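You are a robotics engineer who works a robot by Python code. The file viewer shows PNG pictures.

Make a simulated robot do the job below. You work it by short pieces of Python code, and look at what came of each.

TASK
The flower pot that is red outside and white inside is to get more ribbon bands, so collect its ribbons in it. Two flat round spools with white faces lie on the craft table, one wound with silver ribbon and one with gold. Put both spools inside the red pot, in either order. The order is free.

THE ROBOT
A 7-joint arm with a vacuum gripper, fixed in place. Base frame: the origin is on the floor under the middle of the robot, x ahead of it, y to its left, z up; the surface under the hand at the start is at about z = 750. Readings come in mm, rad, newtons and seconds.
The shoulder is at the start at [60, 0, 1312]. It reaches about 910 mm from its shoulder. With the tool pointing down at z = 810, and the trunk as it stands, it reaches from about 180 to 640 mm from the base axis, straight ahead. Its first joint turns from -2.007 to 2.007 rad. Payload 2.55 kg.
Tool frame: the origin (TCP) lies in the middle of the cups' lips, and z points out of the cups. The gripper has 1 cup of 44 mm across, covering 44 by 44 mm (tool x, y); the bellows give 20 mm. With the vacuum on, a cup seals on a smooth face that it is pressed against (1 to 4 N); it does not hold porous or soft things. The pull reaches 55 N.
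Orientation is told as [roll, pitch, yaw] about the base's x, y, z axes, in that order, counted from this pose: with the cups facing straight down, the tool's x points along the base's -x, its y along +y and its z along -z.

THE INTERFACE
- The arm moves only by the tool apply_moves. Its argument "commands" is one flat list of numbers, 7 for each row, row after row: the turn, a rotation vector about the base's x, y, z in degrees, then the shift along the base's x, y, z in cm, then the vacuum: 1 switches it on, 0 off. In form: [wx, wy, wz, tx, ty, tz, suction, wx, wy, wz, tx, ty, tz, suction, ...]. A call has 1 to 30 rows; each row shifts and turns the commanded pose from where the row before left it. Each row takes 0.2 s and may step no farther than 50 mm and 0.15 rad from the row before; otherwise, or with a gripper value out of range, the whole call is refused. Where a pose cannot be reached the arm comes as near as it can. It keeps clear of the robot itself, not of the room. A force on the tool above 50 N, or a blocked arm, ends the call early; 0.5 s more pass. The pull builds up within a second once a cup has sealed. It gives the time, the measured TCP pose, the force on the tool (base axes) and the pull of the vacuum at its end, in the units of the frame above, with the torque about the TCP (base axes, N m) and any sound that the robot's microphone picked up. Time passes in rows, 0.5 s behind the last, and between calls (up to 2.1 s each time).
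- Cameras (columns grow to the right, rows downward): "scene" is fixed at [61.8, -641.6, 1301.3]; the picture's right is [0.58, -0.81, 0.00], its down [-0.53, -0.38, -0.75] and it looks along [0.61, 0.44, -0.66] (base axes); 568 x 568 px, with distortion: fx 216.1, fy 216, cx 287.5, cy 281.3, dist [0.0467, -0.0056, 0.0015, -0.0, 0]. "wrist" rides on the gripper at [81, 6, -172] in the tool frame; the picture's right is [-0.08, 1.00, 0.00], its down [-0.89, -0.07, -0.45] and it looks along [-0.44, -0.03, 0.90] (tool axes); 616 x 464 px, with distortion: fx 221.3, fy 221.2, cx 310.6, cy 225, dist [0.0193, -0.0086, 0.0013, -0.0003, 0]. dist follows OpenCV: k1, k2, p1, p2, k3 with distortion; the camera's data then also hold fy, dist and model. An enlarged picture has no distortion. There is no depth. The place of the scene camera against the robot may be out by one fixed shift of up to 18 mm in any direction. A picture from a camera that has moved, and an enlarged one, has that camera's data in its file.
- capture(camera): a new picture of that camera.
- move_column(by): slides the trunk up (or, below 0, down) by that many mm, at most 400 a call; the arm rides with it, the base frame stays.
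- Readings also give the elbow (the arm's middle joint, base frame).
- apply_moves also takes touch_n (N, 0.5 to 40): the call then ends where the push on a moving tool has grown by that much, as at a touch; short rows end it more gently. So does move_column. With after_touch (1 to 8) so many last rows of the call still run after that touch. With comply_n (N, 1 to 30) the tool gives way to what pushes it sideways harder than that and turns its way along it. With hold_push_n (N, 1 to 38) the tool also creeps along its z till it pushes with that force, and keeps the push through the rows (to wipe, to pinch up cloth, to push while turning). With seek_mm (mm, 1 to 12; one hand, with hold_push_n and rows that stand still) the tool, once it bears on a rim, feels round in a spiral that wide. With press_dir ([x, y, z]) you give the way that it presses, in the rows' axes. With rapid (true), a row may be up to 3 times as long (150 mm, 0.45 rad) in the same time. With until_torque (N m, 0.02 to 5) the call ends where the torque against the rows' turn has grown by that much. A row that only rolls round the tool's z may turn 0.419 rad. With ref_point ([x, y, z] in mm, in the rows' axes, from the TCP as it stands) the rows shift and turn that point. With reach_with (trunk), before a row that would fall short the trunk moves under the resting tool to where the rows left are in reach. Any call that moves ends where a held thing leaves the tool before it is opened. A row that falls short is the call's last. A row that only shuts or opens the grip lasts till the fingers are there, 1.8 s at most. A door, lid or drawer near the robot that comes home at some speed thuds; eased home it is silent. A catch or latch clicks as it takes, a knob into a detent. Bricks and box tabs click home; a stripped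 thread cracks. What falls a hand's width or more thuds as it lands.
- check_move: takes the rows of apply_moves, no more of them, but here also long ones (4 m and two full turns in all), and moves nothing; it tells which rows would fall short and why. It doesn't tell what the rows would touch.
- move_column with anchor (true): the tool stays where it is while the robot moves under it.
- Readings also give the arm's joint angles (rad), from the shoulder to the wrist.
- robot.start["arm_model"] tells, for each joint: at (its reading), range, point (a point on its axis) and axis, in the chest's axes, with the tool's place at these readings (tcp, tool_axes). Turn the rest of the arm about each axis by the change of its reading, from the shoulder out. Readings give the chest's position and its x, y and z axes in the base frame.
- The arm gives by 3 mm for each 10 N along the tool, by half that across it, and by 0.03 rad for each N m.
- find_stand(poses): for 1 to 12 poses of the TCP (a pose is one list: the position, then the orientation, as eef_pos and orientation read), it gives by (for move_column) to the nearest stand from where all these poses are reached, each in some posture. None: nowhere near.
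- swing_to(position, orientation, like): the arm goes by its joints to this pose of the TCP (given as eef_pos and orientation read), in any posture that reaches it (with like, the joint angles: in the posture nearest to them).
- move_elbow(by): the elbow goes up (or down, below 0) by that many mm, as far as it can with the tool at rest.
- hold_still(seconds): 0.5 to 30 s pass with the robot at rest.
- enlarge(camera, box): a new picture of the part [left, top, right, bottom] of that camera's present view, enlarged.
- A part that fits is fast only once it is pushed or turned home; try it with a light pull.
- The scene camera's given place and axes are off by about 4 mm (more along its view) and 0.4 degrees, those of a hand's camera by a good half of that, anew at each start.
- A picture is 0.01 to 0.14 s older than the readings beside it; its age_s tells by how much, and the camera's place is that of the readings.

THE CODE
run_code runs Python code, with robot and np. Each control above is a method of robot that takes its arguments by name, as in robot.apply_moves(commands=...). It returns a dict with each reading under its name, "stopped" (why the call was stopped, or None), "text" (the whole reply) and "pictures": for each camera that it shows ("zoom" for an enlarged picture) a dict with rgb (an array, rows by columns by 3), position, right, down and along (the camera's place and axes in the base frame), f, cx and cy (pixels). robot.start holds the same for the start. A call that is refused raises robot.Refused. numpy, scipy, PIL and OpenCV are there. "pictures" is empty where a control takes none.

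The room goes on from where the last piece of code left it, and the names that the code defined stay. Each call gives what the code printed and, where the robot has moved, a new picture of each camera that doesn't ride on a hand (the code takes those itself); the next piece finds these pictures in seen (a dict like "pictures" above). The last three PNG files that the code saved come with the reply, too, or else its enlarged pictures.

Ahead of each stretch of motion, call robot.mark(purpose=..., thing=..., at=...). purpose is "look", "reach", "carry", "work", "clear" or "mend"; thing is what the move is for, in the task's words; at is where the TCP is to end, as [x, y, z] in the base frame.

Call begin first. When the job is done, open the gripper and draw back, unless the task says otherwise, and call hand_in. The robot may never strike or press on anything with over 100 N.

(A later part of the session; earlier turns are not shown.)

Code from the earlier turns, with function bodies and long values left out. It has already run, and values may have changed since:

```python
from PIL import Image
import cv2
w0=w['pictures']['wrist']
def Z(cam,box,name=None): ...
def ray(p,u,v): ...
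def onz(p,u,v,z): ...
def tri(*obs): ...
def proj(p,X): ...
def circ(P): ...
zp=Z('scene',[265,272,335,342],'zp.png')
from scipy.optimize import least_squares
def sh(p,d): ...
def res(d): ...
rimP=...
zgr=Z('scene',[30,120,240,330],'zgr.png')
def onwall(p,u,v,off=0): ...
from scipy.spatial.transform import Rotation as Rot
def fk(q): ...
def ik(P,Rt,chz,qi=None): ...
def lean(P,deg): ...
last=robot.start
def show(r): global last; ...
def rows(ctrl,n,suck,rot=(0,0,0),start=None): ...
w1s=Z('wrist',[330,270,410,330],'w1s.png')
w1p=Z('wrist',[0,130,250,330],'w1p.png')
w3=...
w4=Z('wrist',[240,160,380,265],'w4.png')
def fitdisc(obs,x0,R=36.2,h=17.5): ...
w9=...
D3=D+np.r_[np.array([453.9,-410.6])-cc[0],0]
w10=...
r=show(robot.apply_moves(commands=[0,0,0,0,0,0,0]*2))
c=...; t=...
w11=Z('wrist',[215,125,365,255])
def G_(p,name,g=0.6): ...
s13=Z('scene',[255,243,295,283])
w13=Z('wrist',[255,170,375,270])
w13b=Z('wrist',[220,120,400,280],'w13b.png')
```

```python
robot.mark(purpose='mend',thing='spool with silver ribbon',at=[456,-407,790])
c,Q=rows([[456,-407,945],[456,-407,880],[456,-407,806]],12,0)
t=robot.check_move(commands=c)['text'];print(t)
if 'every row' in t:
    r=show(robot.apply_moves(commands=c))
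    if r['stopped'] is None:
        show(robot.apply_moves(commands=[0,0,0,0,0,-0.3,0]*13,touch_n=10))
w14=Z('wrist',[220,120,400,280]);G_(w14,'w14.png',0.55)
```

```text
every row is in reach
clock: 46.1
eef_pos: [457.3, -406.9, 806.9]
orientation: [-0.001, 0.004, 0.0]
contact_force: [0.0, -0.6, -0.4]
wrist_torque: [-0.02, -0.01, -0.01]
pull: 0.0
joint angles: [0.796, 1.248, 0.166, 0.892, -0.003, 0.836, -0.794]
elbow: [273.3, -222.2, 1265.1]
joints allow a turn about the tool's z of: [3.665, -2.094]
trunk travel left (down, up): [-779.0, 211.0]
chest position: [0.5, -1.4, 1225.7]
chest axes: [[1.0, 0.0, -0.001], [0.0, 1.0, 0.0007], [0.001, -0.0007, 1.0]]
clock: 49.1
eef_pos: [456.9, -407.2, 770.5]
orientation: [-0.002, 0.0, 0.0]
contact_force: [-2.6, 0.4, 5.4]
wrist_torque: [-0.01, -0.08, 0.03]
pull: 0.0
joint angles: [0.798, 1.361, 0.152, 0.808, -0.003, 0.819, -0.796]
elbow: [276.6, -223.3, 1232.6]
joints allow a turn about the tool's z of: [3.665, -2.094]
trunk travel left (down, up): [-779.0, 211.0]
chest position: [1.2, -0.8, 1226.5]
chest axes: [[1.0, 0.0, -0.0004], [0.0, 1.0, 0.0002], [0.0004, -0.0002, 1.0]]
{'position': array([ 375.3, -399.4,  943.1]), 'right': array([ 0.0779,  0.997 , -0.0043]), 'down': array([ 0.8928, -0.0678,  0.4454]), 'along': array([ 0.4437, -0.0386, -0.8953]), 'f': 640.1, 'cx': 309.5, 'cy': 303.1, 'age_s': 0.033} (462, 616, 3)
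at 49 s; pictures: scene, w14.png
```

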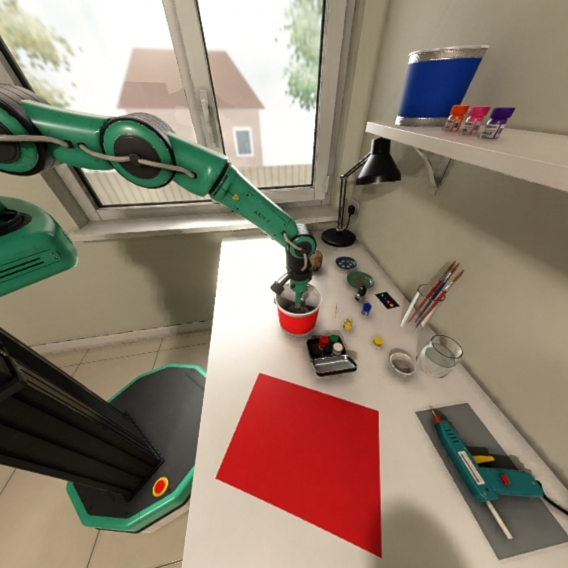

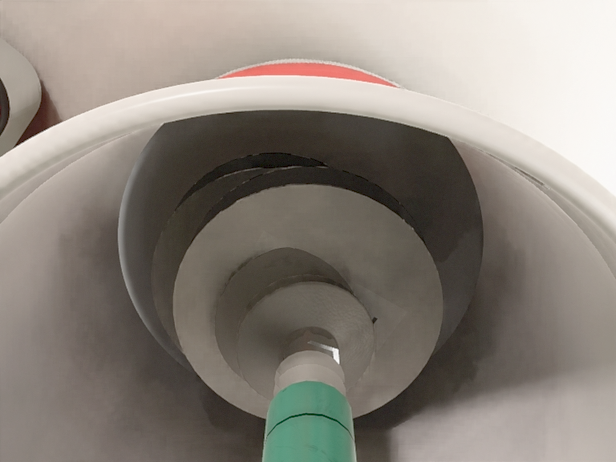

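```python
obs=[(w14,[(173,310),(183,258),(215,213),(260,189),(305,183),(355,192),(400,218),(432,260),(443,310),(428,365),(385,405),(185,360),(220,398)],0,1),(w14,[(215,203),(255,175),(305,165),(355,174),(395,198)],1,1)]
print(fitdisc(obs,[454,-409,790,0,0]))
w15=Z('wrist',[255,165,365,275]);G_(w15,'w15.png',0.5)
w15b=Z('wrist',[275,195,345,255]);G_(w15b,'w15b.png',0.5)
s15=Z('scene',[265,272,335,342]);G_(s15,'s15.png',0.6)
```

```text
(array([ 4.54145e+02, -4.07027e+02,  7.91754e+02, -1.00000e-02,
       -1.90000e-02]), np.float64(0.26))
{'position': array([ 375.3, -399.4,  943.1]), 'right': array([ 0.0779,  0.997 , -0.0043]), 'down': array([ 0.8928, -0.0678,  0.4454]), 'along': array([ 0.4437, -0.0386, -0.8953]), 'f': 930.1, 'cx': 310.4, 'cy': 252.2, 'age_s': 0.033} (462, 616, 3)
{'position': array([ 375.3, -399.4,  943.1]), 'right': array([ 0.0779,  0.997 , -0.0043]), 'down': array([ 0.8928, -0.0678,  0.4454]), 'along': array([ 0.4437, -0.0386, -0.8953]), 'f': 1702.9, 'cx': 312.5, 'cy': 230.9, 'age_s': 0.033} (462, 616, 3)
{'position': array([  61.8, -641.6, 1301.3]), 'right': array([ 0.5835, -0.8121,  0.    ]), 'down': array([-0.5341, -0.3837, -0.7533]), 'along': array([ 0.6118,  0.4396, -0.6577]), 'f': 1756.8, 'cx': 182.7, 'cy': 76.1, 'age_s': 0.046} (568, 568, 3)
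at 49 s; pictures: w15.png, w15b.png, s15.png
```

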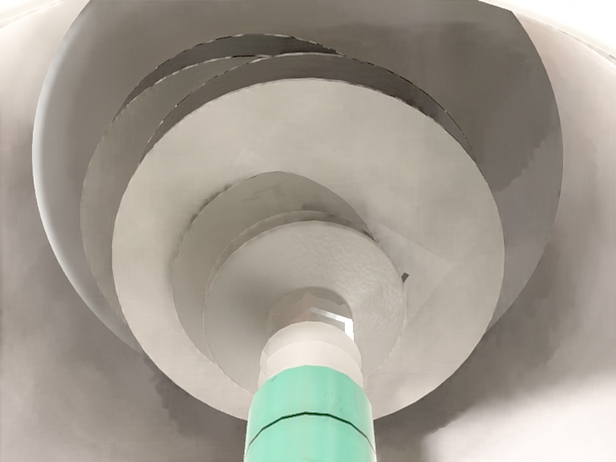

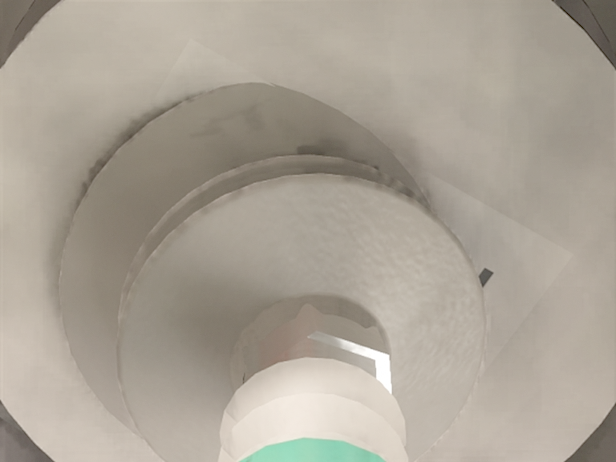

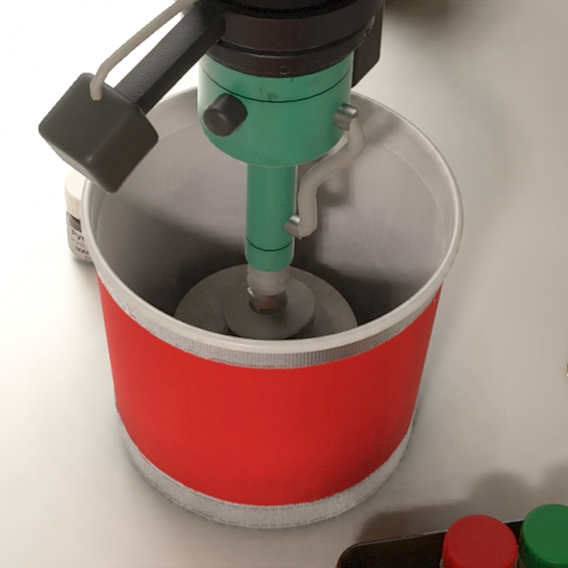

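```python
from scipy.ndimage import map_coordinates, gaussian_filter1d
def edges(p,c,r0,r1,angs):
    g=p['rgb'].astype(float).mean(2);out=[]
    for a in np.radians(angs):
        rr=np.arange(r0,r1,0.1);pr=np.mean([map_coordinates(g,[c[1]-rr*np.sin(a+e),c[0]+rr*np.cos(a+e)],order=1) for e in np.linspace(-.02,.02,7)],0)
        d=np.abs(gaussian_filter1d(pr,8,order=1));out.append(rr[np.argmax(d)])
    return np.round(out,1)
A=[-30,-15,0,60,75,90,105,150,165,180,195,210]
print('spool on ',edges(w9,(320,275),106,125,A));print('spool off',edges(w13b,(320,275),106,125,A))
A=[120,135,150,165,180,195,210]
print('lip on ',edges(w9,(310,287),60,82,A));print('lip off',edges(w13b,(310,287),60,82,A))
A=[0,30,60,90,120,150,180]
print('free',edges(w3,(311,304),95,125,A));print('gold',edges(w4,(311,260),95,125,A))
# hose and body outline in the tool frame, from the start pictures
TT=np.array(robot.start['eef_pos'])
for a_,b_ in [((322,358),(281,293)),((297,290),(270,340)),((275,203),(201,425))]:
    X,e=tri((sh(zgr,D3),*a_),(w0,*b_));print((X-TT).round(0),e)
print('gold now',circ([onz(w15,*q,772) for q in [(80,215),(90,160),(120,112),(165,75),(215,58),(88,275),(105,312)]]))
print('pot floor',circ([onz(w15,*q,754) for q in [(33,160),(45,85),(80,15),(50,250),(90,312),(563,160),(553,85),(520,15),(548,250)]]))
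Image.fromarray(np.hstack([(255*(p['rgb'][130:400,180:460]/255.)**.7).astype(np.uint8) for p in (w9,w13b)])).resize((1120,540),Image.BICUBIC).save('cmp.png')
```

```text
spool on  [123.5 123.8 122.2 112.  111.2 111.9 113.8 121.4 122.2 121.3 118.8 115.7]
spool off [123.5 123.6 121.7 111.4 111.  112.2 114.2 121.4 121.9 120.4 117.6 114.3]
lip on  [70.4 72.1 74.1 75.6 76.3 75.9 74.3]
lip off [70.1 72.1 74.3 75.8 76.8 76.5 75. ]
free [115.  109.9 103.6 100.8 104.1 110.9 116.4]
gold [114.3 109.4 103.5 100.7 103.2 109.9 115. ]
[ -1. -16.  85.] [2.1, 2.1]
[ -0. -17. 112.] [1.2, 1.2]
[ -2. -32. 142.] [1.4, 1.4]
gold now (array([ 456.9, -414.5]), np.float64(39.3), 0.23)
pot floor (array([ 453.6, -408.9]), np.float64(58.2), 0.33)
at 49 s; pictures: cmp.png
```

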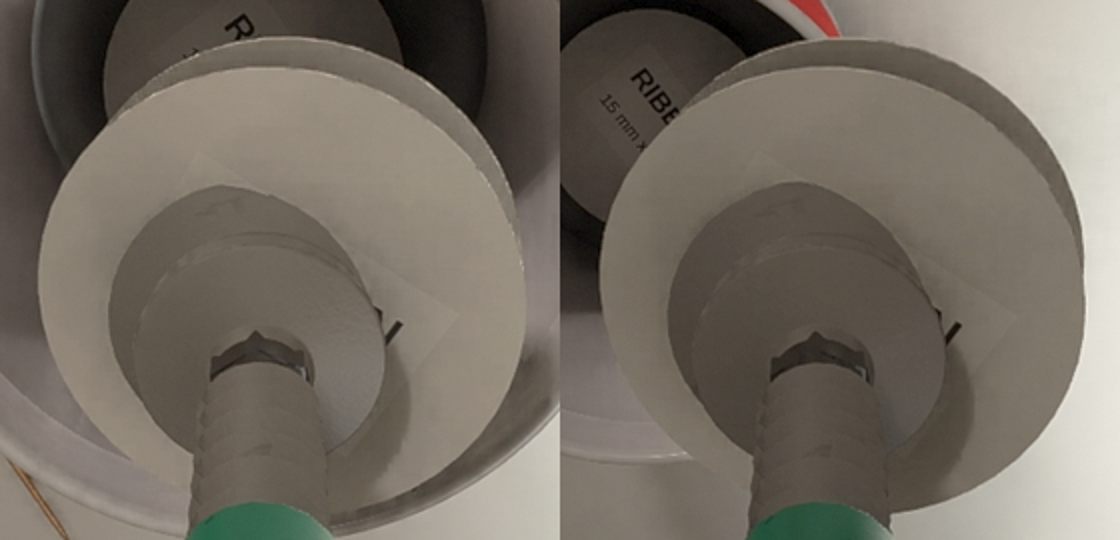

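```python
def Rof(yaw,phi): return Rot.from_euler('z',yaw,degrees=True)*Rot.from_euler('x',phi,degrees=True)
def pivrows(states,suck=0):
    # state: pivot xyz, yaw, tilt, pivot-to-TCP length
    out=[];prev=None
    for s in states:
        R=Rof(s[3],s[4]);P=np.array(s[:3])+R.apply([0,0,-s[5]])
        if prev is not None: out+=list(np.degrees((R*prev[0].inv()).as_rotvec()))+list((P-prev[1])/10)+[suck]
        prev=(R,P)
    return [float(x) for x in out]
def blend(a,b,n):
    s=(1-np.cos(np.pi*np.linspace(0,1,n+1)))/2;return np.array(a)+np.outer(s,np.array(b)-np.array(a))
A0=[456.9,-407.2,811,0,0,43];A1=[460,-412,811,-80,12,31]
St=blend(A0,A1,16);St[:,5]=np.interp(np.arange(17),[0,4],[43,31])
c=pivrows(St)
t=robot.check_move(commands=c+pivrows(blend(A1,[460,-412,811,-80,25,50],5)))['text'];print(t)
if 'every row' in t:
    robot.mark(purpose='mend',thing='spool with silver ribbon',at=[466,-411,781])
    show(robot.apply_moves(commands=c))
    w16=Z('wrist',[220,120,400,280]);G_(w16,'w16.png',0.55)
    s16=Z('scene',[255,262,335,342]);G_(s16,'s16.png',0.6)
```

```text
every row is in reach
clock: 52.5
eef_pos: [466.8, -411.7, 782.6]
orientation: [0.208, 0.003, -1.399]
contact_force: [-0.7, -1.6, 3.7]
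wrist_torque: [-0.01, 0.11, 0.05]
pull: 0.1
joint angles: [0.876, 1.241, 0.22, 0.941, 0.298, 0.658, 0.293]
elbow: [256.7, -239.4, 1261.8]
joints allow a turn about the tool's z of: [2.618, -3.316]
trunk travel left (down, up): [-779.0, 211.0]
chest position: [-0.4, -2.0, 1225.9]
chest axes: [[1.0, 0.0, -0.0005], [0.0, 1.0, 0.0007], [0.0005, -0.0007, 1.0]]
{'position': array([ 422.7, -336.4,  953. ]), 'right': array([0.9747, 0.0881, 0.2054]), 'down': array([-0.0058, -0.9087,  0.4175]), 'along': array([ 0.2234, -0.4081, -0.8851]), 'f': 640.1, 'cx': 309.5, 'cy': 303.1, 'age_s': 0.049} (462, 616, 3)
{'position': array([  61.8, -641.6, 1301.3]), 'right': array([ 0.5835, -0.8121,  0.    ]), 'down': array([-0.5341, -0.3837, -0.7533]), 'along': array([ 0.6118,  0.4396, -0.6577]), 'f': 1537.2, 'cx': 230.9, 'cy': 137.8, 'age_s': 0.095} (568, 568, 3)
at 53 s; pictures: scene, w16.png, s16.png
```

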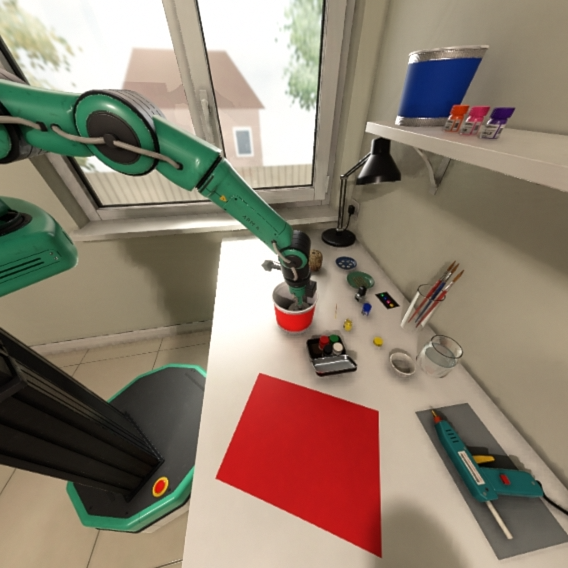

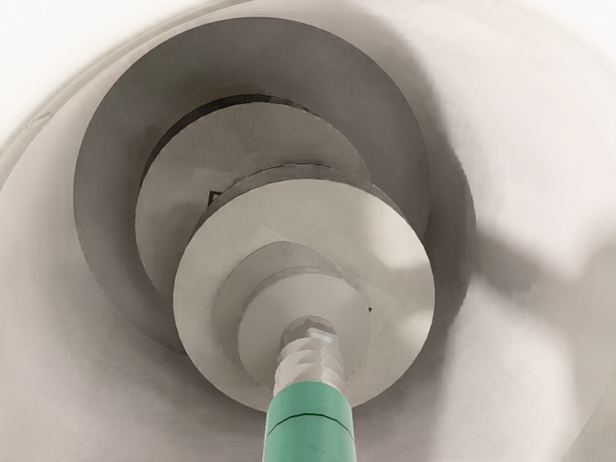

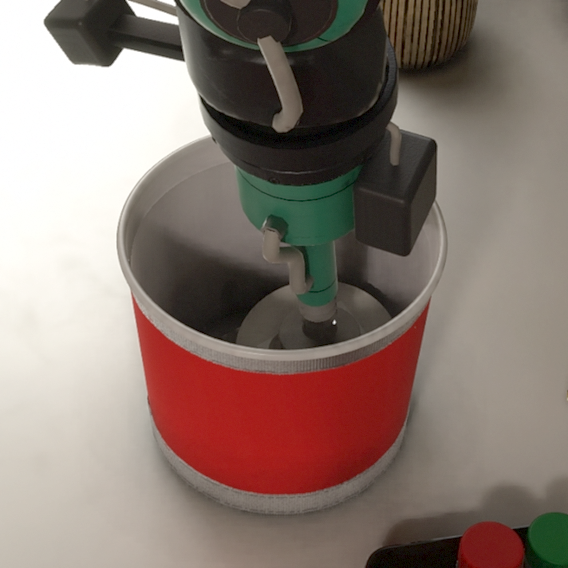

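```python
rim16=[(117,245),(127,200),(160,163),(200,140),(131,292),(165,331),(220,356),(280,364),(350,353),(410,314),(440,270),(448,240)]
print('pot now',circ([onz(sh(s16,D3),*q,865) for q in rim16]),'before',circ([onz(sh(zp,D3),*q,865) for q in rimP]))
print('floor',circ([onz(w16,*q,754) for q in [(73,195),(90,120),(140,55),(200,23),(255,17),(320,30),(380,72),(420,135),(429,200),(95,280),(140,330)]]))
print('gold',circ([onz(w16,*q,772) for q in [(136,220),(148,170),(180,130),(220,108),(260,102),(305,112),(345,138),(365,165),(148,275)]]))
obs=[(w16,[(173,300),(183,255),(212,212),(255,186),(305,179),(355,189),(400,217),(425,255),(435,300),(420,355),(380,395),(187,355),(225,395)],0,1),(w16,[(220,195),(260,171),(305,163),(350,171),(390,197)],1,1)]
print('silver',fitdisc(obs,[460,-412,795,0,0]))
w17=robot.capture(camera='wrist')['pictures']['wrist']
Image.fromarray(w17['rgb']).resize((1232,928),Image.BICUBIC).save('w17.png')
def ang(p,q,c,z): 
    X=onz(p,*q,z);return round(float(np.degrees(np.arctan2(X[1]-c[1],X[0]-c[0]))),1),round(float(np.linalg.norm(X[:2]-c)),1)
print('seam before',ang(sh(zp,D3),(297,100),[452.2,-410.5],857),ang(w9,(131,228),[452.1,-409.8],857),ang(w14,(530,177),[453,-409],857),ang(w1p,(250,390),[453,-410.5],857))
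w17b=Z('wrist',[130,50,490,320],'w17b.png')
```

```text
pot now (array([ 450. , -397.8]), np.float64(67.6), 0.97) before (array([ 452.2, -410.5]), np.float64(67.2), 0.58)
floor (array([ 453.6, -395.3]), np.float64(57.4), 0.32)
gold (array([ 451.1, -395. ]), np.float64(35.9), 0.15)
silver (array([ 4.60677e+02, -4.10031e+02,  7.96856e+02, -1.99000e-01,
       -8.00000e-03]), np.float64(0.21))
seam before (24.1, 63.4) (-96.7, 64.1) (144.2, 64.0) (24.6, 63.6)
{'position': array([ 422.7, -336.4,  953. ]), 'right': array([0.9747, 0.0881, 0.2054]), 'down': array([-0.0058, -0.9087,  0.4175]), 'along': array([ 0.2234, -0.4081, -0.8851]), 'f': 380.4, 'cx': 308.6, 'cy': 299.3, 'age_s': 0.049} (462, 616, 3)
at 53 s; pictures: w17.png, w17b.png
```

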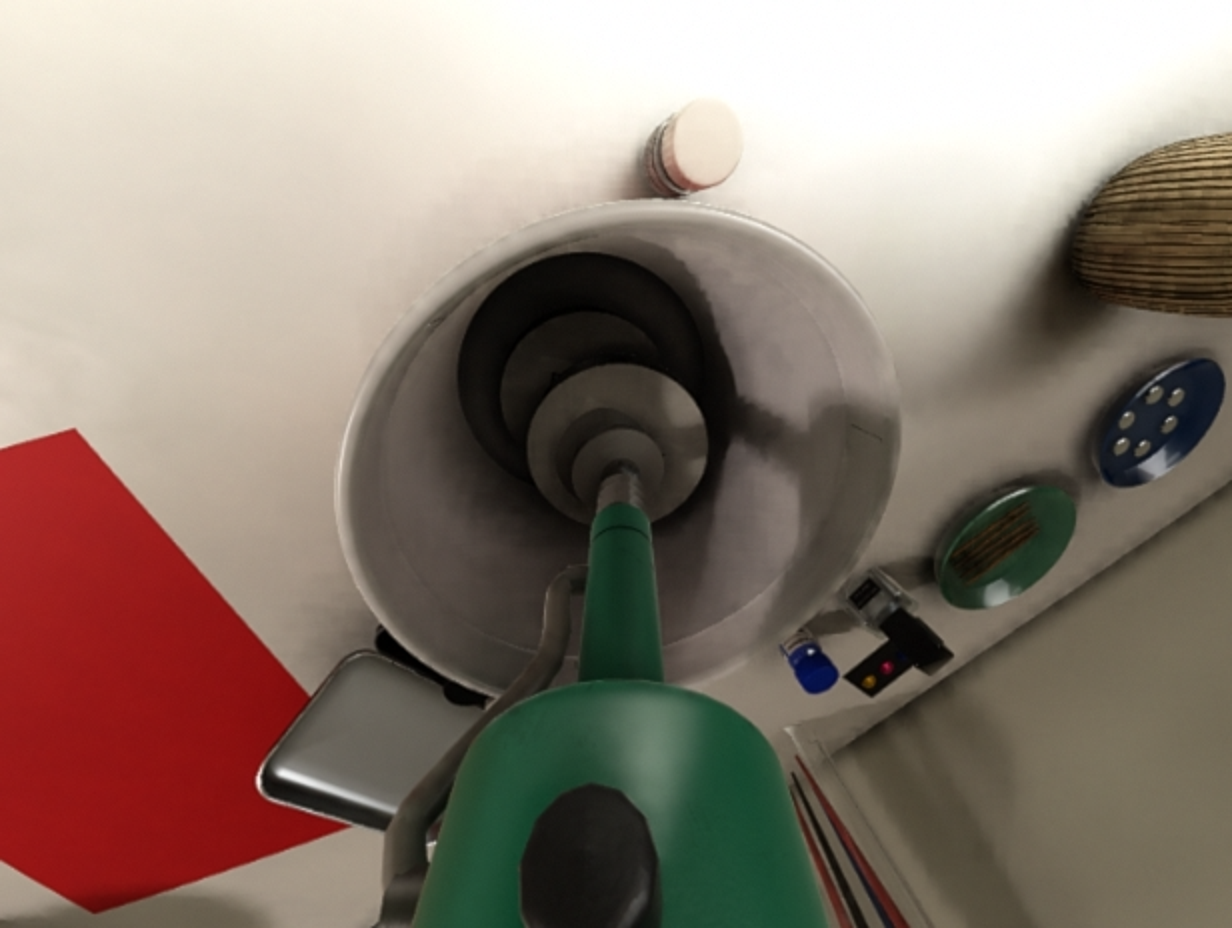

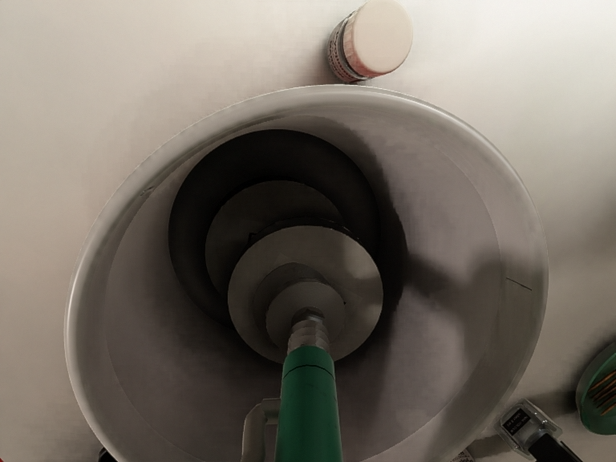

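```python
pc=circ([onz(w17b,*q,865) for q in [(64,340),(85,255),(140,175),(230,113),(345,85),(450,110),(520,180),(549,280),(530,370),(490,425),(85,420)]]);print(pc)
print(ang(w17b,(519,284),pc[0],857),ang(w17b,(148,191),pc[0],857))
print('jar',onz(w17b,380,36,788.4))
```

```text
(array([ 454.6, -396.5]), np.float64(68.7), 0.54)
(18.8, 64.4) (137.9, 65.1)
jar [ 482.18408554 -301.98664392  788.4       ]
at 53 s; pictures: none, as the robot has not moved
```

```python
robot.mark(purpose='mend',thing='spool with silver ribbon',at=[468,-411,772])
tz=Rof(-80,12).apply([0,0,-1])
c=[0,0,0,*map(float,tz*0.2),0]*3+[0,0,0,0,0,-0.1,0]*8
show(robot.apply_moves(commands=c,touch_n=20))
w18=Z('wrist',[220,120,400,280]);G_(w18,'w18.png',0.55)
```

```text
clock: 54.9
eef_pos: [468.0, -412.5, 774.0]
orientation: [0.201, -0.001, -1.399]
contact_force: [-1.0, -0.4, 11.4]
wrist_torque: [-0.04, 0.44, 0.04]
pull: 0.0
joint angles: [0.871, 1.283, 0.206, 0.902, 0.283, 0.663, 0.312]
elbow: [259.5, -234.3, 1248.8]
joints allow a turn about the tool's z of: [2.618, -3.316]
trunk travel left (down, up): [-779.0, 211.0]
chest position: [0.6, -0.1, 1227.2]
chest axes: [[1.0, -0.0001, 0.0002], [0.0001, 1.0, 0.0], [-0.0002, 0.0, 1.0]]
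{'position': array([ 426.5, -338. ,  943.5]), 'right': array([0.9761, 0.0878, 0.199 ]), 'down': array([-0.0052, -0.9053,  0.4247]), 'along': array([ 0.2175, -0.4156, -0.8832]), 'f': 640.1, 'cx': 309.5, 'cy': 303.1, 'age_s': 0.049} (462, 616, 3)
at 55 s; pictures: scene, w18.png
```

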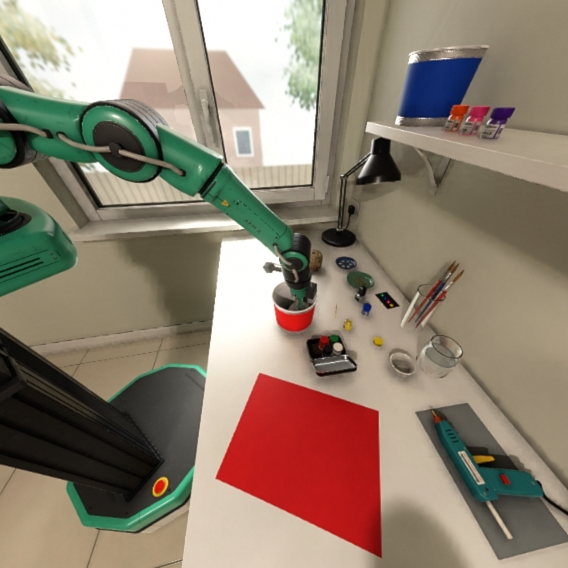

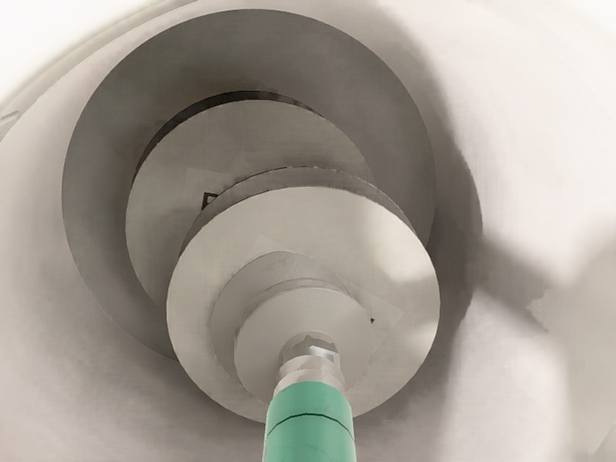

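```python
show(robot.apply_moves(commands=[0,0,0,0,0,-0.1,0]*9,touch_n=17))
w19=Z('wrist',[220,120,400,280]);G_(w19,'w19.png',0.55)
```

```text
clock: 56.9
eef_pos: [468.9, -414.6, 773.7]
orientation: [0.195, -0.011, -1.403]
contact_force: [-0.9, 2.2, 22.4]
wrist_torque: [-0.27, 0.82, -0.09]
pull: 0.1
joint angles: [0.867, 1.297, 0.201, 0.89, 0.264, 0.663, 0.335]
elbow: [261.2, -236.6, 1244.8]
joints allow a turn about the tool's z of: [2.618, -3.316]
trunk travel left (down, up): [-779.0, 211.0]
chest position: [-1.4, 0.8, 1227.6]
chest axes: [[1.0, 0.0, 0.0011], [0.0, 1.0, -0.0012], [-0.0011, 0.0012, 1.0]]
{'position': array([ 428.8, -336.7,  942.2]), 'right': array([0.9772, 0.0872, 0.1937]), 'down': array([-0.0058, -0.9006,  0.4345]), 'along': array([ 0.2124, -0.4258, -0.8796]), 'f': 640.1, 'cx': 309.5, 'cy': 303.1, 'age_s': 0.048} (462, 616, 3)
at 57 s; pictures: scene, w19.png
```

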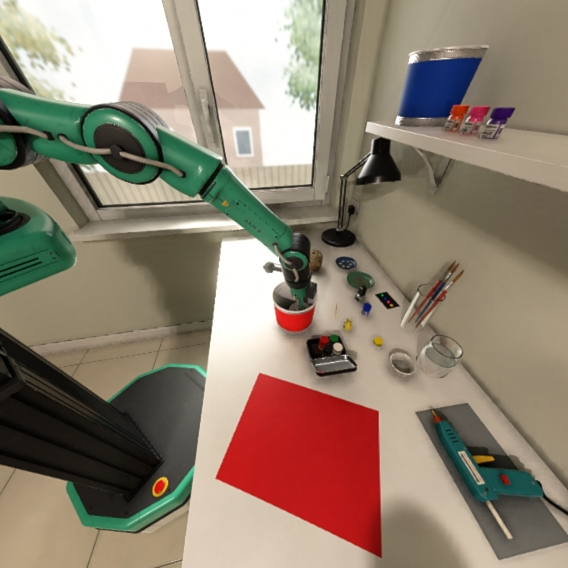

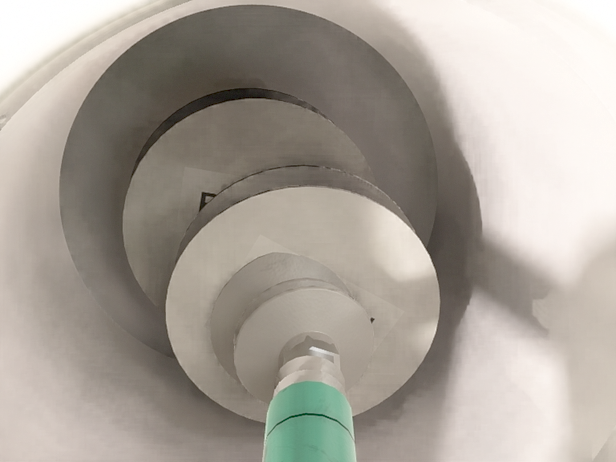

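```python
def crop(p,b,s=3):
    im=p['rgb'][b[1]:b[3],b[0]:b[2]].astype(float).mean(2);lo,hi=np.percentile(im,[1,97])
    return cv2.resize(np.clip((im-lo)/(hi-lo)*255,0,255).astype(np.uint8),None,fx=s,fy=s,interpolation=cv2.INTER_CUBIC)
Image.fromarray(np.vstack([np.hstack([crop(p,(195,205,405,385)) for p in pp]) for pp in ((w13b,w14),(w18,w19))])).save('cmp.png')
w20=Z('wrist',[270,195,350,255]);Image.fromarray(crop(w20,(0,0,616,462),2)).save('w20.png')
A=[-45,-30,-15,0,15,30,45,60,75,90,105,120,135,150,165,180,195,210,225]
for p in (w18,w19):
    e=edges(p,(303,305),108,142,A);pts=[(303+r*np.cos(a),305-r*np.sin(a)) for r,a in zip(e,np.radians(A))]
    print(fitdisc([(p,pts,0,1)],[460,-412,795,-.2,0]))
```

```text
{'position': array([ 428.8, -336.7,  942.2]), 'right': array([0.9772, 0.0872, 0.1937]), 'down': array([-0.0058, -0.9006,  0.4345]), 'along': array([ 0.2124, -0.4258, -0.8796]), 'f': 1702.9, 'cx': 312.5, 'cy': 230.9, 'age_s': 0.048} (462, 616, 3)
(array([ 4.62138e+02, -4.12378e+02,  7.94859e+02, -1.36000e-01,
       -5.00000e-02]), np.float64(0.04))
(array([ 4.63463e+02, -4.12531e+02,  7.94696e+02, -1.12000e-01,
       -5.10000e-02]), np.float64(0.05))
at 57 s; pictures: cmp.png, w20.png
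```

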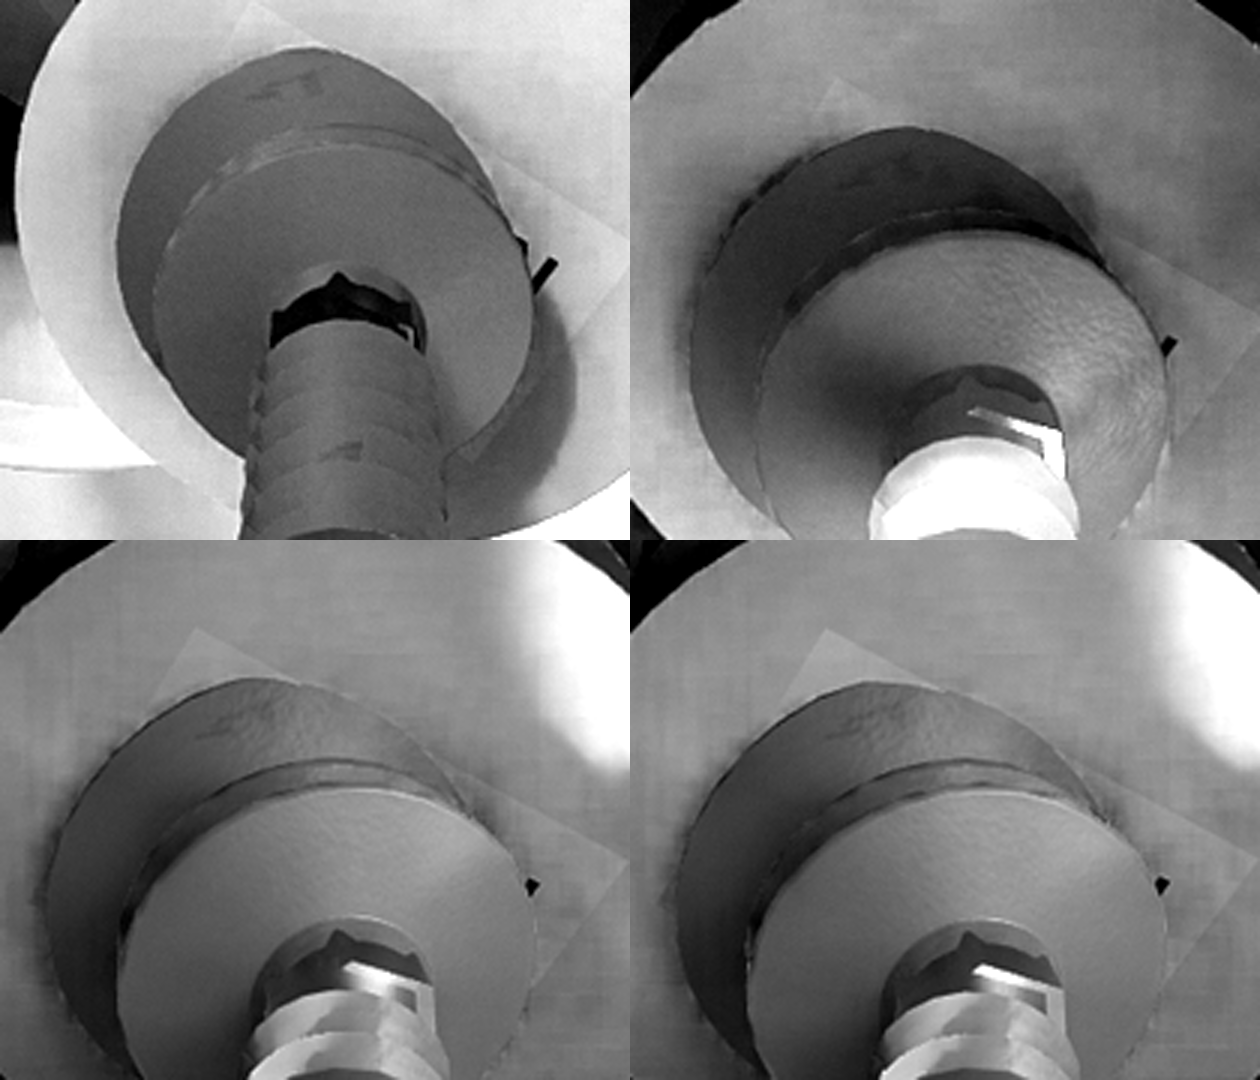

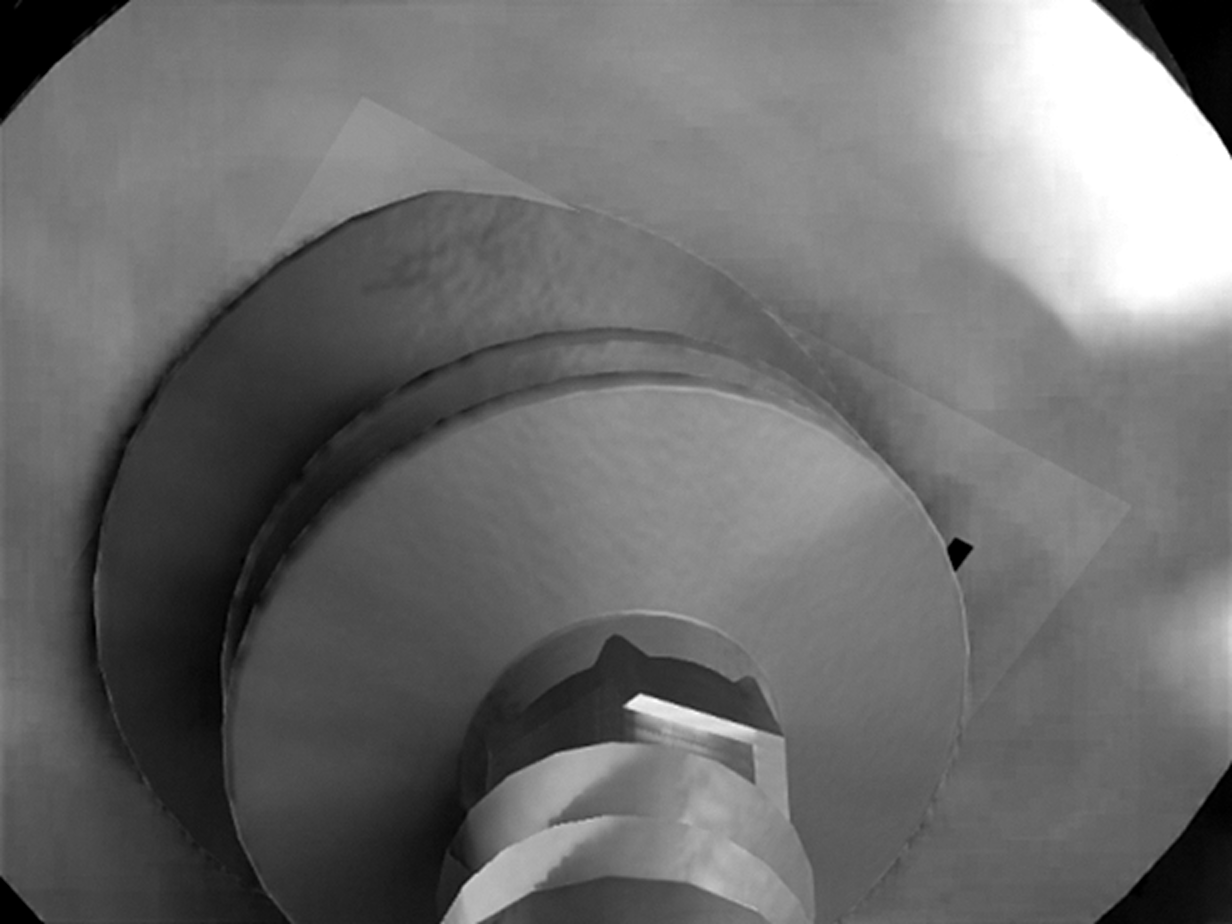

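```python
show(robot.hold_still(seconds=8))
w21=Z('wrist',[220,120,400,280]);G_(w21,'w21.png',0.55)
w22=Z('wrist',[270,195,350,255]);Image.fromarray(crop(w22,(0,0,616,462),2)).save('w22.png')
A=[-45,-30,-15,0,15,30,45,60,75,90,105,120,135,150,165,180,195,210,225]
for p in (w19,w21):
    e=edges(p,(303,305),108,146,A);print(e);pts=[(303+r*np.cos(a),305-r*np.sin(a)) for r,a in zip(e,np.radians(A))]
    print(fitdisc([(p,pts,0,1)],[460,-412,795,-.2,0]))
```

```text
clock: 64.9
eef_pos: [470.2, -414.9, 771.1]
orientation: [0.196, -0.012, -1.401]
contact_force: [0.2, 0.7, 22.2]
mean force: [-1.02, 1.54, 22.22]
wrist_torque: [-0.14, 0.82, -0.02]
pull: 0.0
joint angles: [0.866, 1.3, 0.199, 0.887, 0.264, 0.665, 0.333]
elbow: [258.5, -234.7, 1245.4]
trunk travel left (down, up): [-779.0, 211.0]
chest position: [-1.0, 0.4, 1227.5]
chest axes: [[1.0, 0.0, 0.0008], [0.0, 1.0, -0.0009], [-0.0008, 0.0009, 1.0]]
{'position': array([ 429.2, -335.6,  941.3]), 'right': array([0.977 , 0.0895, 0.1938]), 'down': array([-0.0035, -0.901 ,  0.4339]), 'along': array([ 0.2134, -0.4245, -0.8799]), 'f': 640.1, 'cx': 309.5, 'cy': 303.1, 'age_s': 0.046} (462, 616, 3)
{'position': array([ 429.2, -335.6,  941.3]), 'right': array([0.977 , 0.0895, 0.1938]), 'down': array([-0.0035, -0.901 ,  0.4339]), 'along': array([ 0.2134, -0.4245, -0.8799]), 'f': 1702.9, 'cx': 312.5, 'cy': 230.9, 'age_s': 0.046} (462, 616, 3)
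[125.6 129.9 134.  136.3 136.3 133.6 129.1 125.  120.5 118.7 118.7 120.7
 124.9 129.6 134.5 137.7 138.  135.6 131.4]
(array([ 4.63463e+02, -4.12531e+02,  7.94696e+02, -1.12000e-01,
       -5.10000e-02]), np.float64(0.05))
[126.2 130.1 133.8 136.1 135.9 133.2 129.1 124.3 120.4 118.4 118.5 120.2
 124.3 129.2 134.2 137.7 138.6 136.6 132.8]
(array([ 4.64038e+02, -4.11373e+02,  7.93833e+02, -1.04000e-01,
       -4.20000e-02]), np.float64(0.03))
at 65 s; pictures: scene, w21.png, w22.png
```

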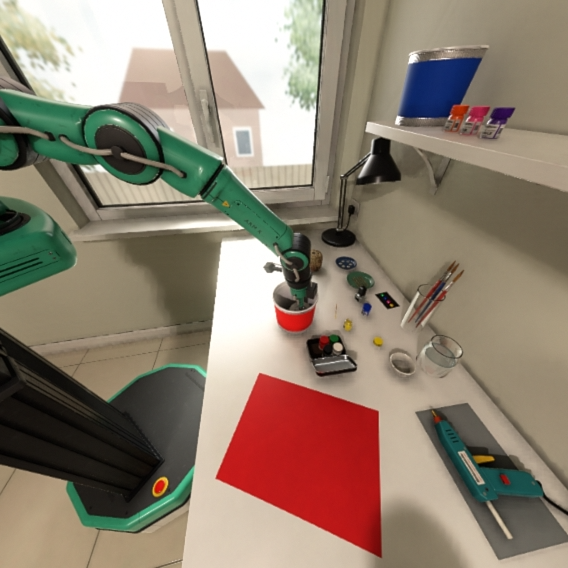

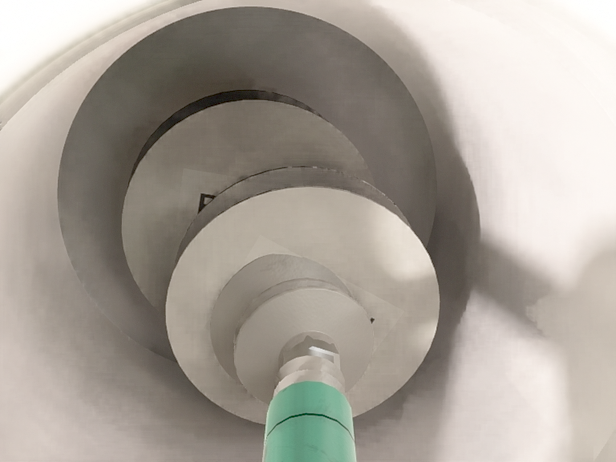

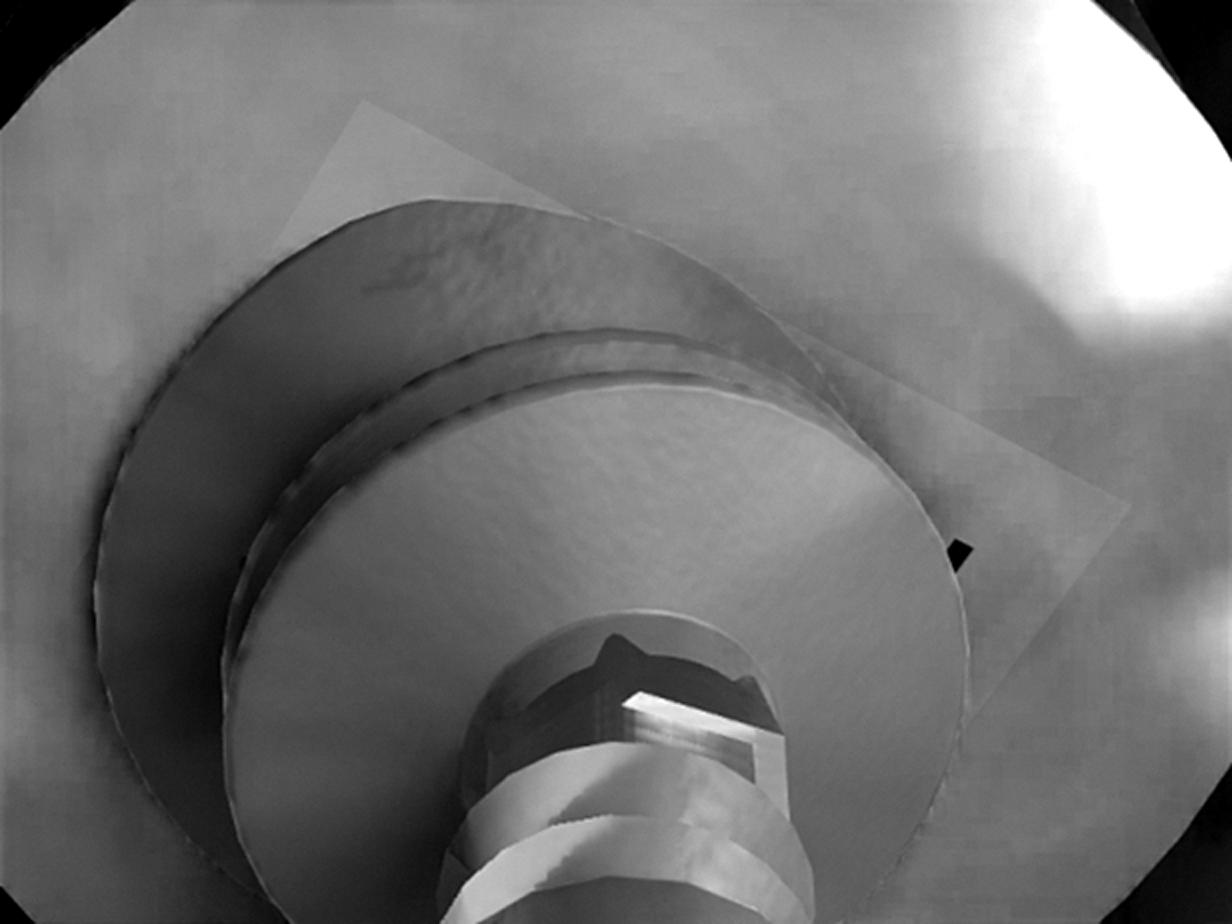

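```python
def camR(p): return np.array([p['right'],p['down'],p['along']]).T
Rc0=camR(w0)  # camera axes with the tool upright, yaw 0
def rel(p,c,r0,r1):
    q=dict(p);q['position']=np.array([-81,6,172.]);q['right'],q['down'],q['along']=Rc0.T
    A=np.array([-45,-30,-15,0,15,30,45,60,75,90,105,120,135,150,165,180,195,210,225])
    e=edges(p,c,r0,r1,A);pts=[(c[0]+r*np.cos(a),c[1]-r*np.sin(a)) for r,a in zip(e,np.radians(A))]
    def f(x):
        n=np.array([x[3],x[4],1.]);n/=np.linalg.norm(n);out=[]
        for k in pts:
            o,d=ray(q,*k);X=o+d*((x[:3]-o)@n)/(d@n);out.append(np.linalg.norm(X-x[:3])-36.2)
        return np.array(out)
    r=least_squares(f,[-3,0,10,0,0],loss='cauchy',f_scale=.08);return np.round(r.x,3).tolist(),np.median(abs(r.fun)).round(2)
for nm,p,c_,a,b in [('vac',w9,(320,275),106,126),('vac2',w10,(320,246),106,126),('off',w13b,(320,275),106,126),('flat',w14,(308,302),112,140),('3.7N',w16,(304,296),110,136),('11N',w18,(303,305),108,142),('22N',w19,(303,305),108,142),('22N late',w21,(303,305),108,142)]:
    print(nm,rel(p,c_,a,b))
from scipy.optimize import minimize
def model(N,off,stuck,t,r,R=20,ctr=(-3.5,2),arm=34):
    a=np.radians(off+np.arange(N)*360/N);B=np.c_[np.ones(N),R*np.cos(a),R*np.sin(a)];st=np.zeros(N,bool);st[list(stuck)]=True
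    def fo(d): return np.where(st,np.maximum(d+r-t,0)-np.maximum(t-d+r,0),np.maximum(d+r,0)+np.maximum(d+r-t,0))
    res={}
    for ang_ in range(-90,271,15):
        L=np.array([1,ctr[0]+arm*np.cos(np.radians(ang_)),ctr[1]+arm*np.sin(np.radians(ang_))]);x=np.array([-r,0,.15]);res[ang_]=None
        for F in np.arange(.05,2.5,.04):
            x=least_squares(lambda x:(B.T@fo(B@x)-F*L)/[1,20,20],x).x;d=B@x
            if (d[st]<t/2).any(): res[ang_]=f'{F:.2f}';break
            if (d[~st]>t/2).any(): res[ang_]=f'{F:.2f}BAD';break
    return res
print('N8',model(8,0,(1,2,3),1,1.5));print('N6',model(6,0,(1,2),1.2,1.5));print('N4',model(4,0,(1,),1.2,2))
print('N8 two left',model(8,0,(2,3),1,1.5))
```

```text
vac ([-1.514, 2.302, 0.619, -0.008, -0.142], np.float64(0.02))
vac2 ([-1.288, 2.178, 0.673, -0.002, -0.151], np.float64(0.02))
off ([-1.477, 2.161, 0.322, -0.012, -0.172], np.float64(0.03))
flat ([-1.314, -0.783, 19.412, -0.005, -0.006], np.float64(0.02))
3.7N ([-5.894, -1.682, 11.288, -1.213, 0.042], np.float64(0.03))
11N ([-7.574, -1.753, 18.919, -1.427, 0.036], np.float64(0.02))
22N ([-7.982, -1.939, 19.374, -1.473, 0.008], np.float64(0.02))
22N late ([-1.919, -1.477, 22.334, 0.033, 0.085], np.float64(0.02))
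N8 {-90: '1.37', -75: '1.33', -60: '1.13', -45: '0.85', -30: '0.73', -15: '0.73', 0: '0.85', 15: '1.05', 30: '0.85', 45: '0.77', 60: '0.69', 75: '0.69', 90: '0.69', 105: '0.61', 120: '0.61', 135: '0.61', 150: '0.65', 165: '0.77', 180: '0.65', 195: '0.57', 210: '0.57', 225: '0.61', 240: '0.77', 255: '1.05', 270: '1.37'}
N6 {-90: '1.89', -75: '1.89', -60: '1.69', -45: '1.65', -30: '1.77', -15: '2.17', 0: '2.09', 15: '1.57', 30: '1.57', 45: None, 60: None, 75: None, 90: None, 105: None, 120: None, 135: '1.57', 150: '1.09', 165: '1.09', 180: '1.29', 195: '1.77', 210: '1.41', 225: '1.33', 240: '1.37', 255: '1.57', 270: '1.89'}
N4 {-90: '0.77', -75: '0.81', -60: '0.89', -45: '1.09', -30: '1.61', -15: None, 0: None, 15: None, 30: None, 45: None, 60: None, 75: None, 90: None, 105: None, 120: None, 135: None, 150: None, 165: None, 180: None, 195: '2.41', 210: '1.61', 225: '1.09', 240: '0.89', 255: '0.81', 270: '0.77'}
N8 two left {-90: '0.57', -75: '0.57', -60: '0.57', -45: '0.57', -30: '0.61', -15: '0.69', 0: '0.89', 15: '1.25', 30: '1.21', 45: '0.81', 60: '0.97', 75: '1.85', 90: None, 105: None, 120: None, 135: None, 150: '1.17', 165: '0.77', 180: '0.65', 195: '0.89', 210: '1.13', 225: '0.81', 240: '0.69', 255: '0.61', 270: '0.57'}
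at 65 s; pictures: none, as the robot has not moved
```

```python
def model2(stuck,t,r,vac,fr,angs,k=76,N=8,R=20.5,ctr=(-1.5,3),H=18):
    a=np.radians(np.arange(N)*360/N);B=np.c_[np.ones(N),R*np.cos(a),R*np.sin(a)];st=np.zeros(N,bool);st[list(stuck)]=True
    def fo(d): return k*np.where(st,np.maximum(d+r-t,0)-np.maximum(t-d+r,0),np.maximum(d+r,0)+np.maximum(d+r-t,0))-np.where(st,0,vac/N)
    res={}
    for ang_ in angs:
        u=np.array([np.cos(np.radians(ang_)),np.sin(np.radians(ang_))]);L=np.r_[1,np.array(ctr)+(36+H*fr)*u]/np.hypot(1,fr);x=np.array([-r,0,.15]);res[ang_]=None
        for F in np.arange(0,140,2):
            x=least_squares(lambda x:(B.T@fo(B@x)-F*L)/[1,20,20],x).x;d=B@x
            if (d[st]<t/2).any(): res[ang_]=f'{F}';break
            if (d[~st]>t/2).any(): res[ang_]=f'{F}BAD';break
    return res
for t_,r_ in ((1,1.5),(1.2,1.5),(1.5,1.2)):
  for vac in (0,55):
    for fr in (-0.1,0.25):
        print(t_,vac,fr,model2((1,2,3),t_,r_,vac,fr,[105,120,135,180,195,210,225,240]),model2((1,2),t_,r_,vac,fr,[210,225,240,270]))
w23=Z('wrist',[290,170,330,200]);Image.fromarray(crop(w23,(0,0,616,462),2)).save('w23.png')
Image.fromarray(crop(w1s,(300,90,460,210),7)).save('fl.png')
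```

```text
1 0 -0.1 {105: '48', 120: '48', 135: '48', 180: '56', 195: '50', 210: '48', 225: '52', 240: '74'} {210: '44', 225: '42', 240: '42', 270: '44'}
1 0 0.25 {105: '36', 120: '36', 135: '38', 180: '46', 195: '42', 210: '40', 225: '42', 240: '54'} {210: '40', 225: '38', 240: '38', 270: '38'}
1 55 -0.1 {105: '100', 120: '98', 135: '90', 180: '64', 195: '58', 210: '60', 225: '72', 240: '78'} {210: '34', 225: '32', 240: '32', 270: '32'}
1 55 0.25 {105: '76', 120: '76', 135: '72', 180: '50', 195: '46', 210: '48', 225: '56', 240: '64'} {210: '28', 225: '26', 240: '28', 270: '28'}
1.2 0 -0.1 {105: '56', 120: '56', 135: '62', 180: '80', 195: '70', 210: '72', 225: '84', 240: '106'} {210: '56', 225: '58', 240: '60', 270: '62'}
1.2 0 0.25 {105: '44', 120: '44', 135: '48', 180: '66', 195: '60', 210: '58', 225: '64', 240: '86'} {210: '48', 225: '50', 240: '52', 270: '52'}
1.2 55 -0.1 {105: '110', 120: '110', 135: '104', 180: '90', 195: '84', 210: '90', 225: '100', 240: '114'} {210: '56', 225: '52', 240: '52', 270: '54'}
1.2 55 0.25 {105: '84', 120: '84', 135: '80', 180: '72', 195: '66', 210: '70', 225: '82', 240: '92'} {210: '48', 225: '44', 240: '46', 270: '46'}
1.5 0 -0.1 {105: '70', 120: '70', 135: '80', 180: '134', 195: '126', 210: '134', 225: None, 240: None} {210: '96', 225: '94', 240: '104', 270: '104'}
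1.5 0 0.25 {105: '54', 120: '54', 135: '60', 180: '108', 195: '100', 210: '106', 225: '122', 240: '138'} {210: '82', 225: '80', 240: '86', 270: '86'}
1.5 55 -0.1 {105: '124', 120: '124', 135: '126', 180: None, 195: None, 210: None, 225: None, 240: None} {210: '96', 225: '98', 240: '112', 270: '110'}
1.5 55 0.25 {105: '94', 120: '94', 135: '98', 180: '118', 195: '114', 210: '122', 225: '128', 240: None} {210: '78', 225: '80', 240: '90', 270: '88'}
{'position': array([ 429.2, -335.6,  941.3]), 'right': array([0.977 , 0.0895, 0.1938]), 'down': array([-0.0035, -0.901 ,  0.4339]), 'along': array([ 0.2134, -0.4245, -0.8799]), 'f': 3330.1, 'cx': 317.5, 'cy': 832.8, 'age_s': 0.046} (462, 616, 3)
at 65 s; pictures: w23.png, fl.png
```

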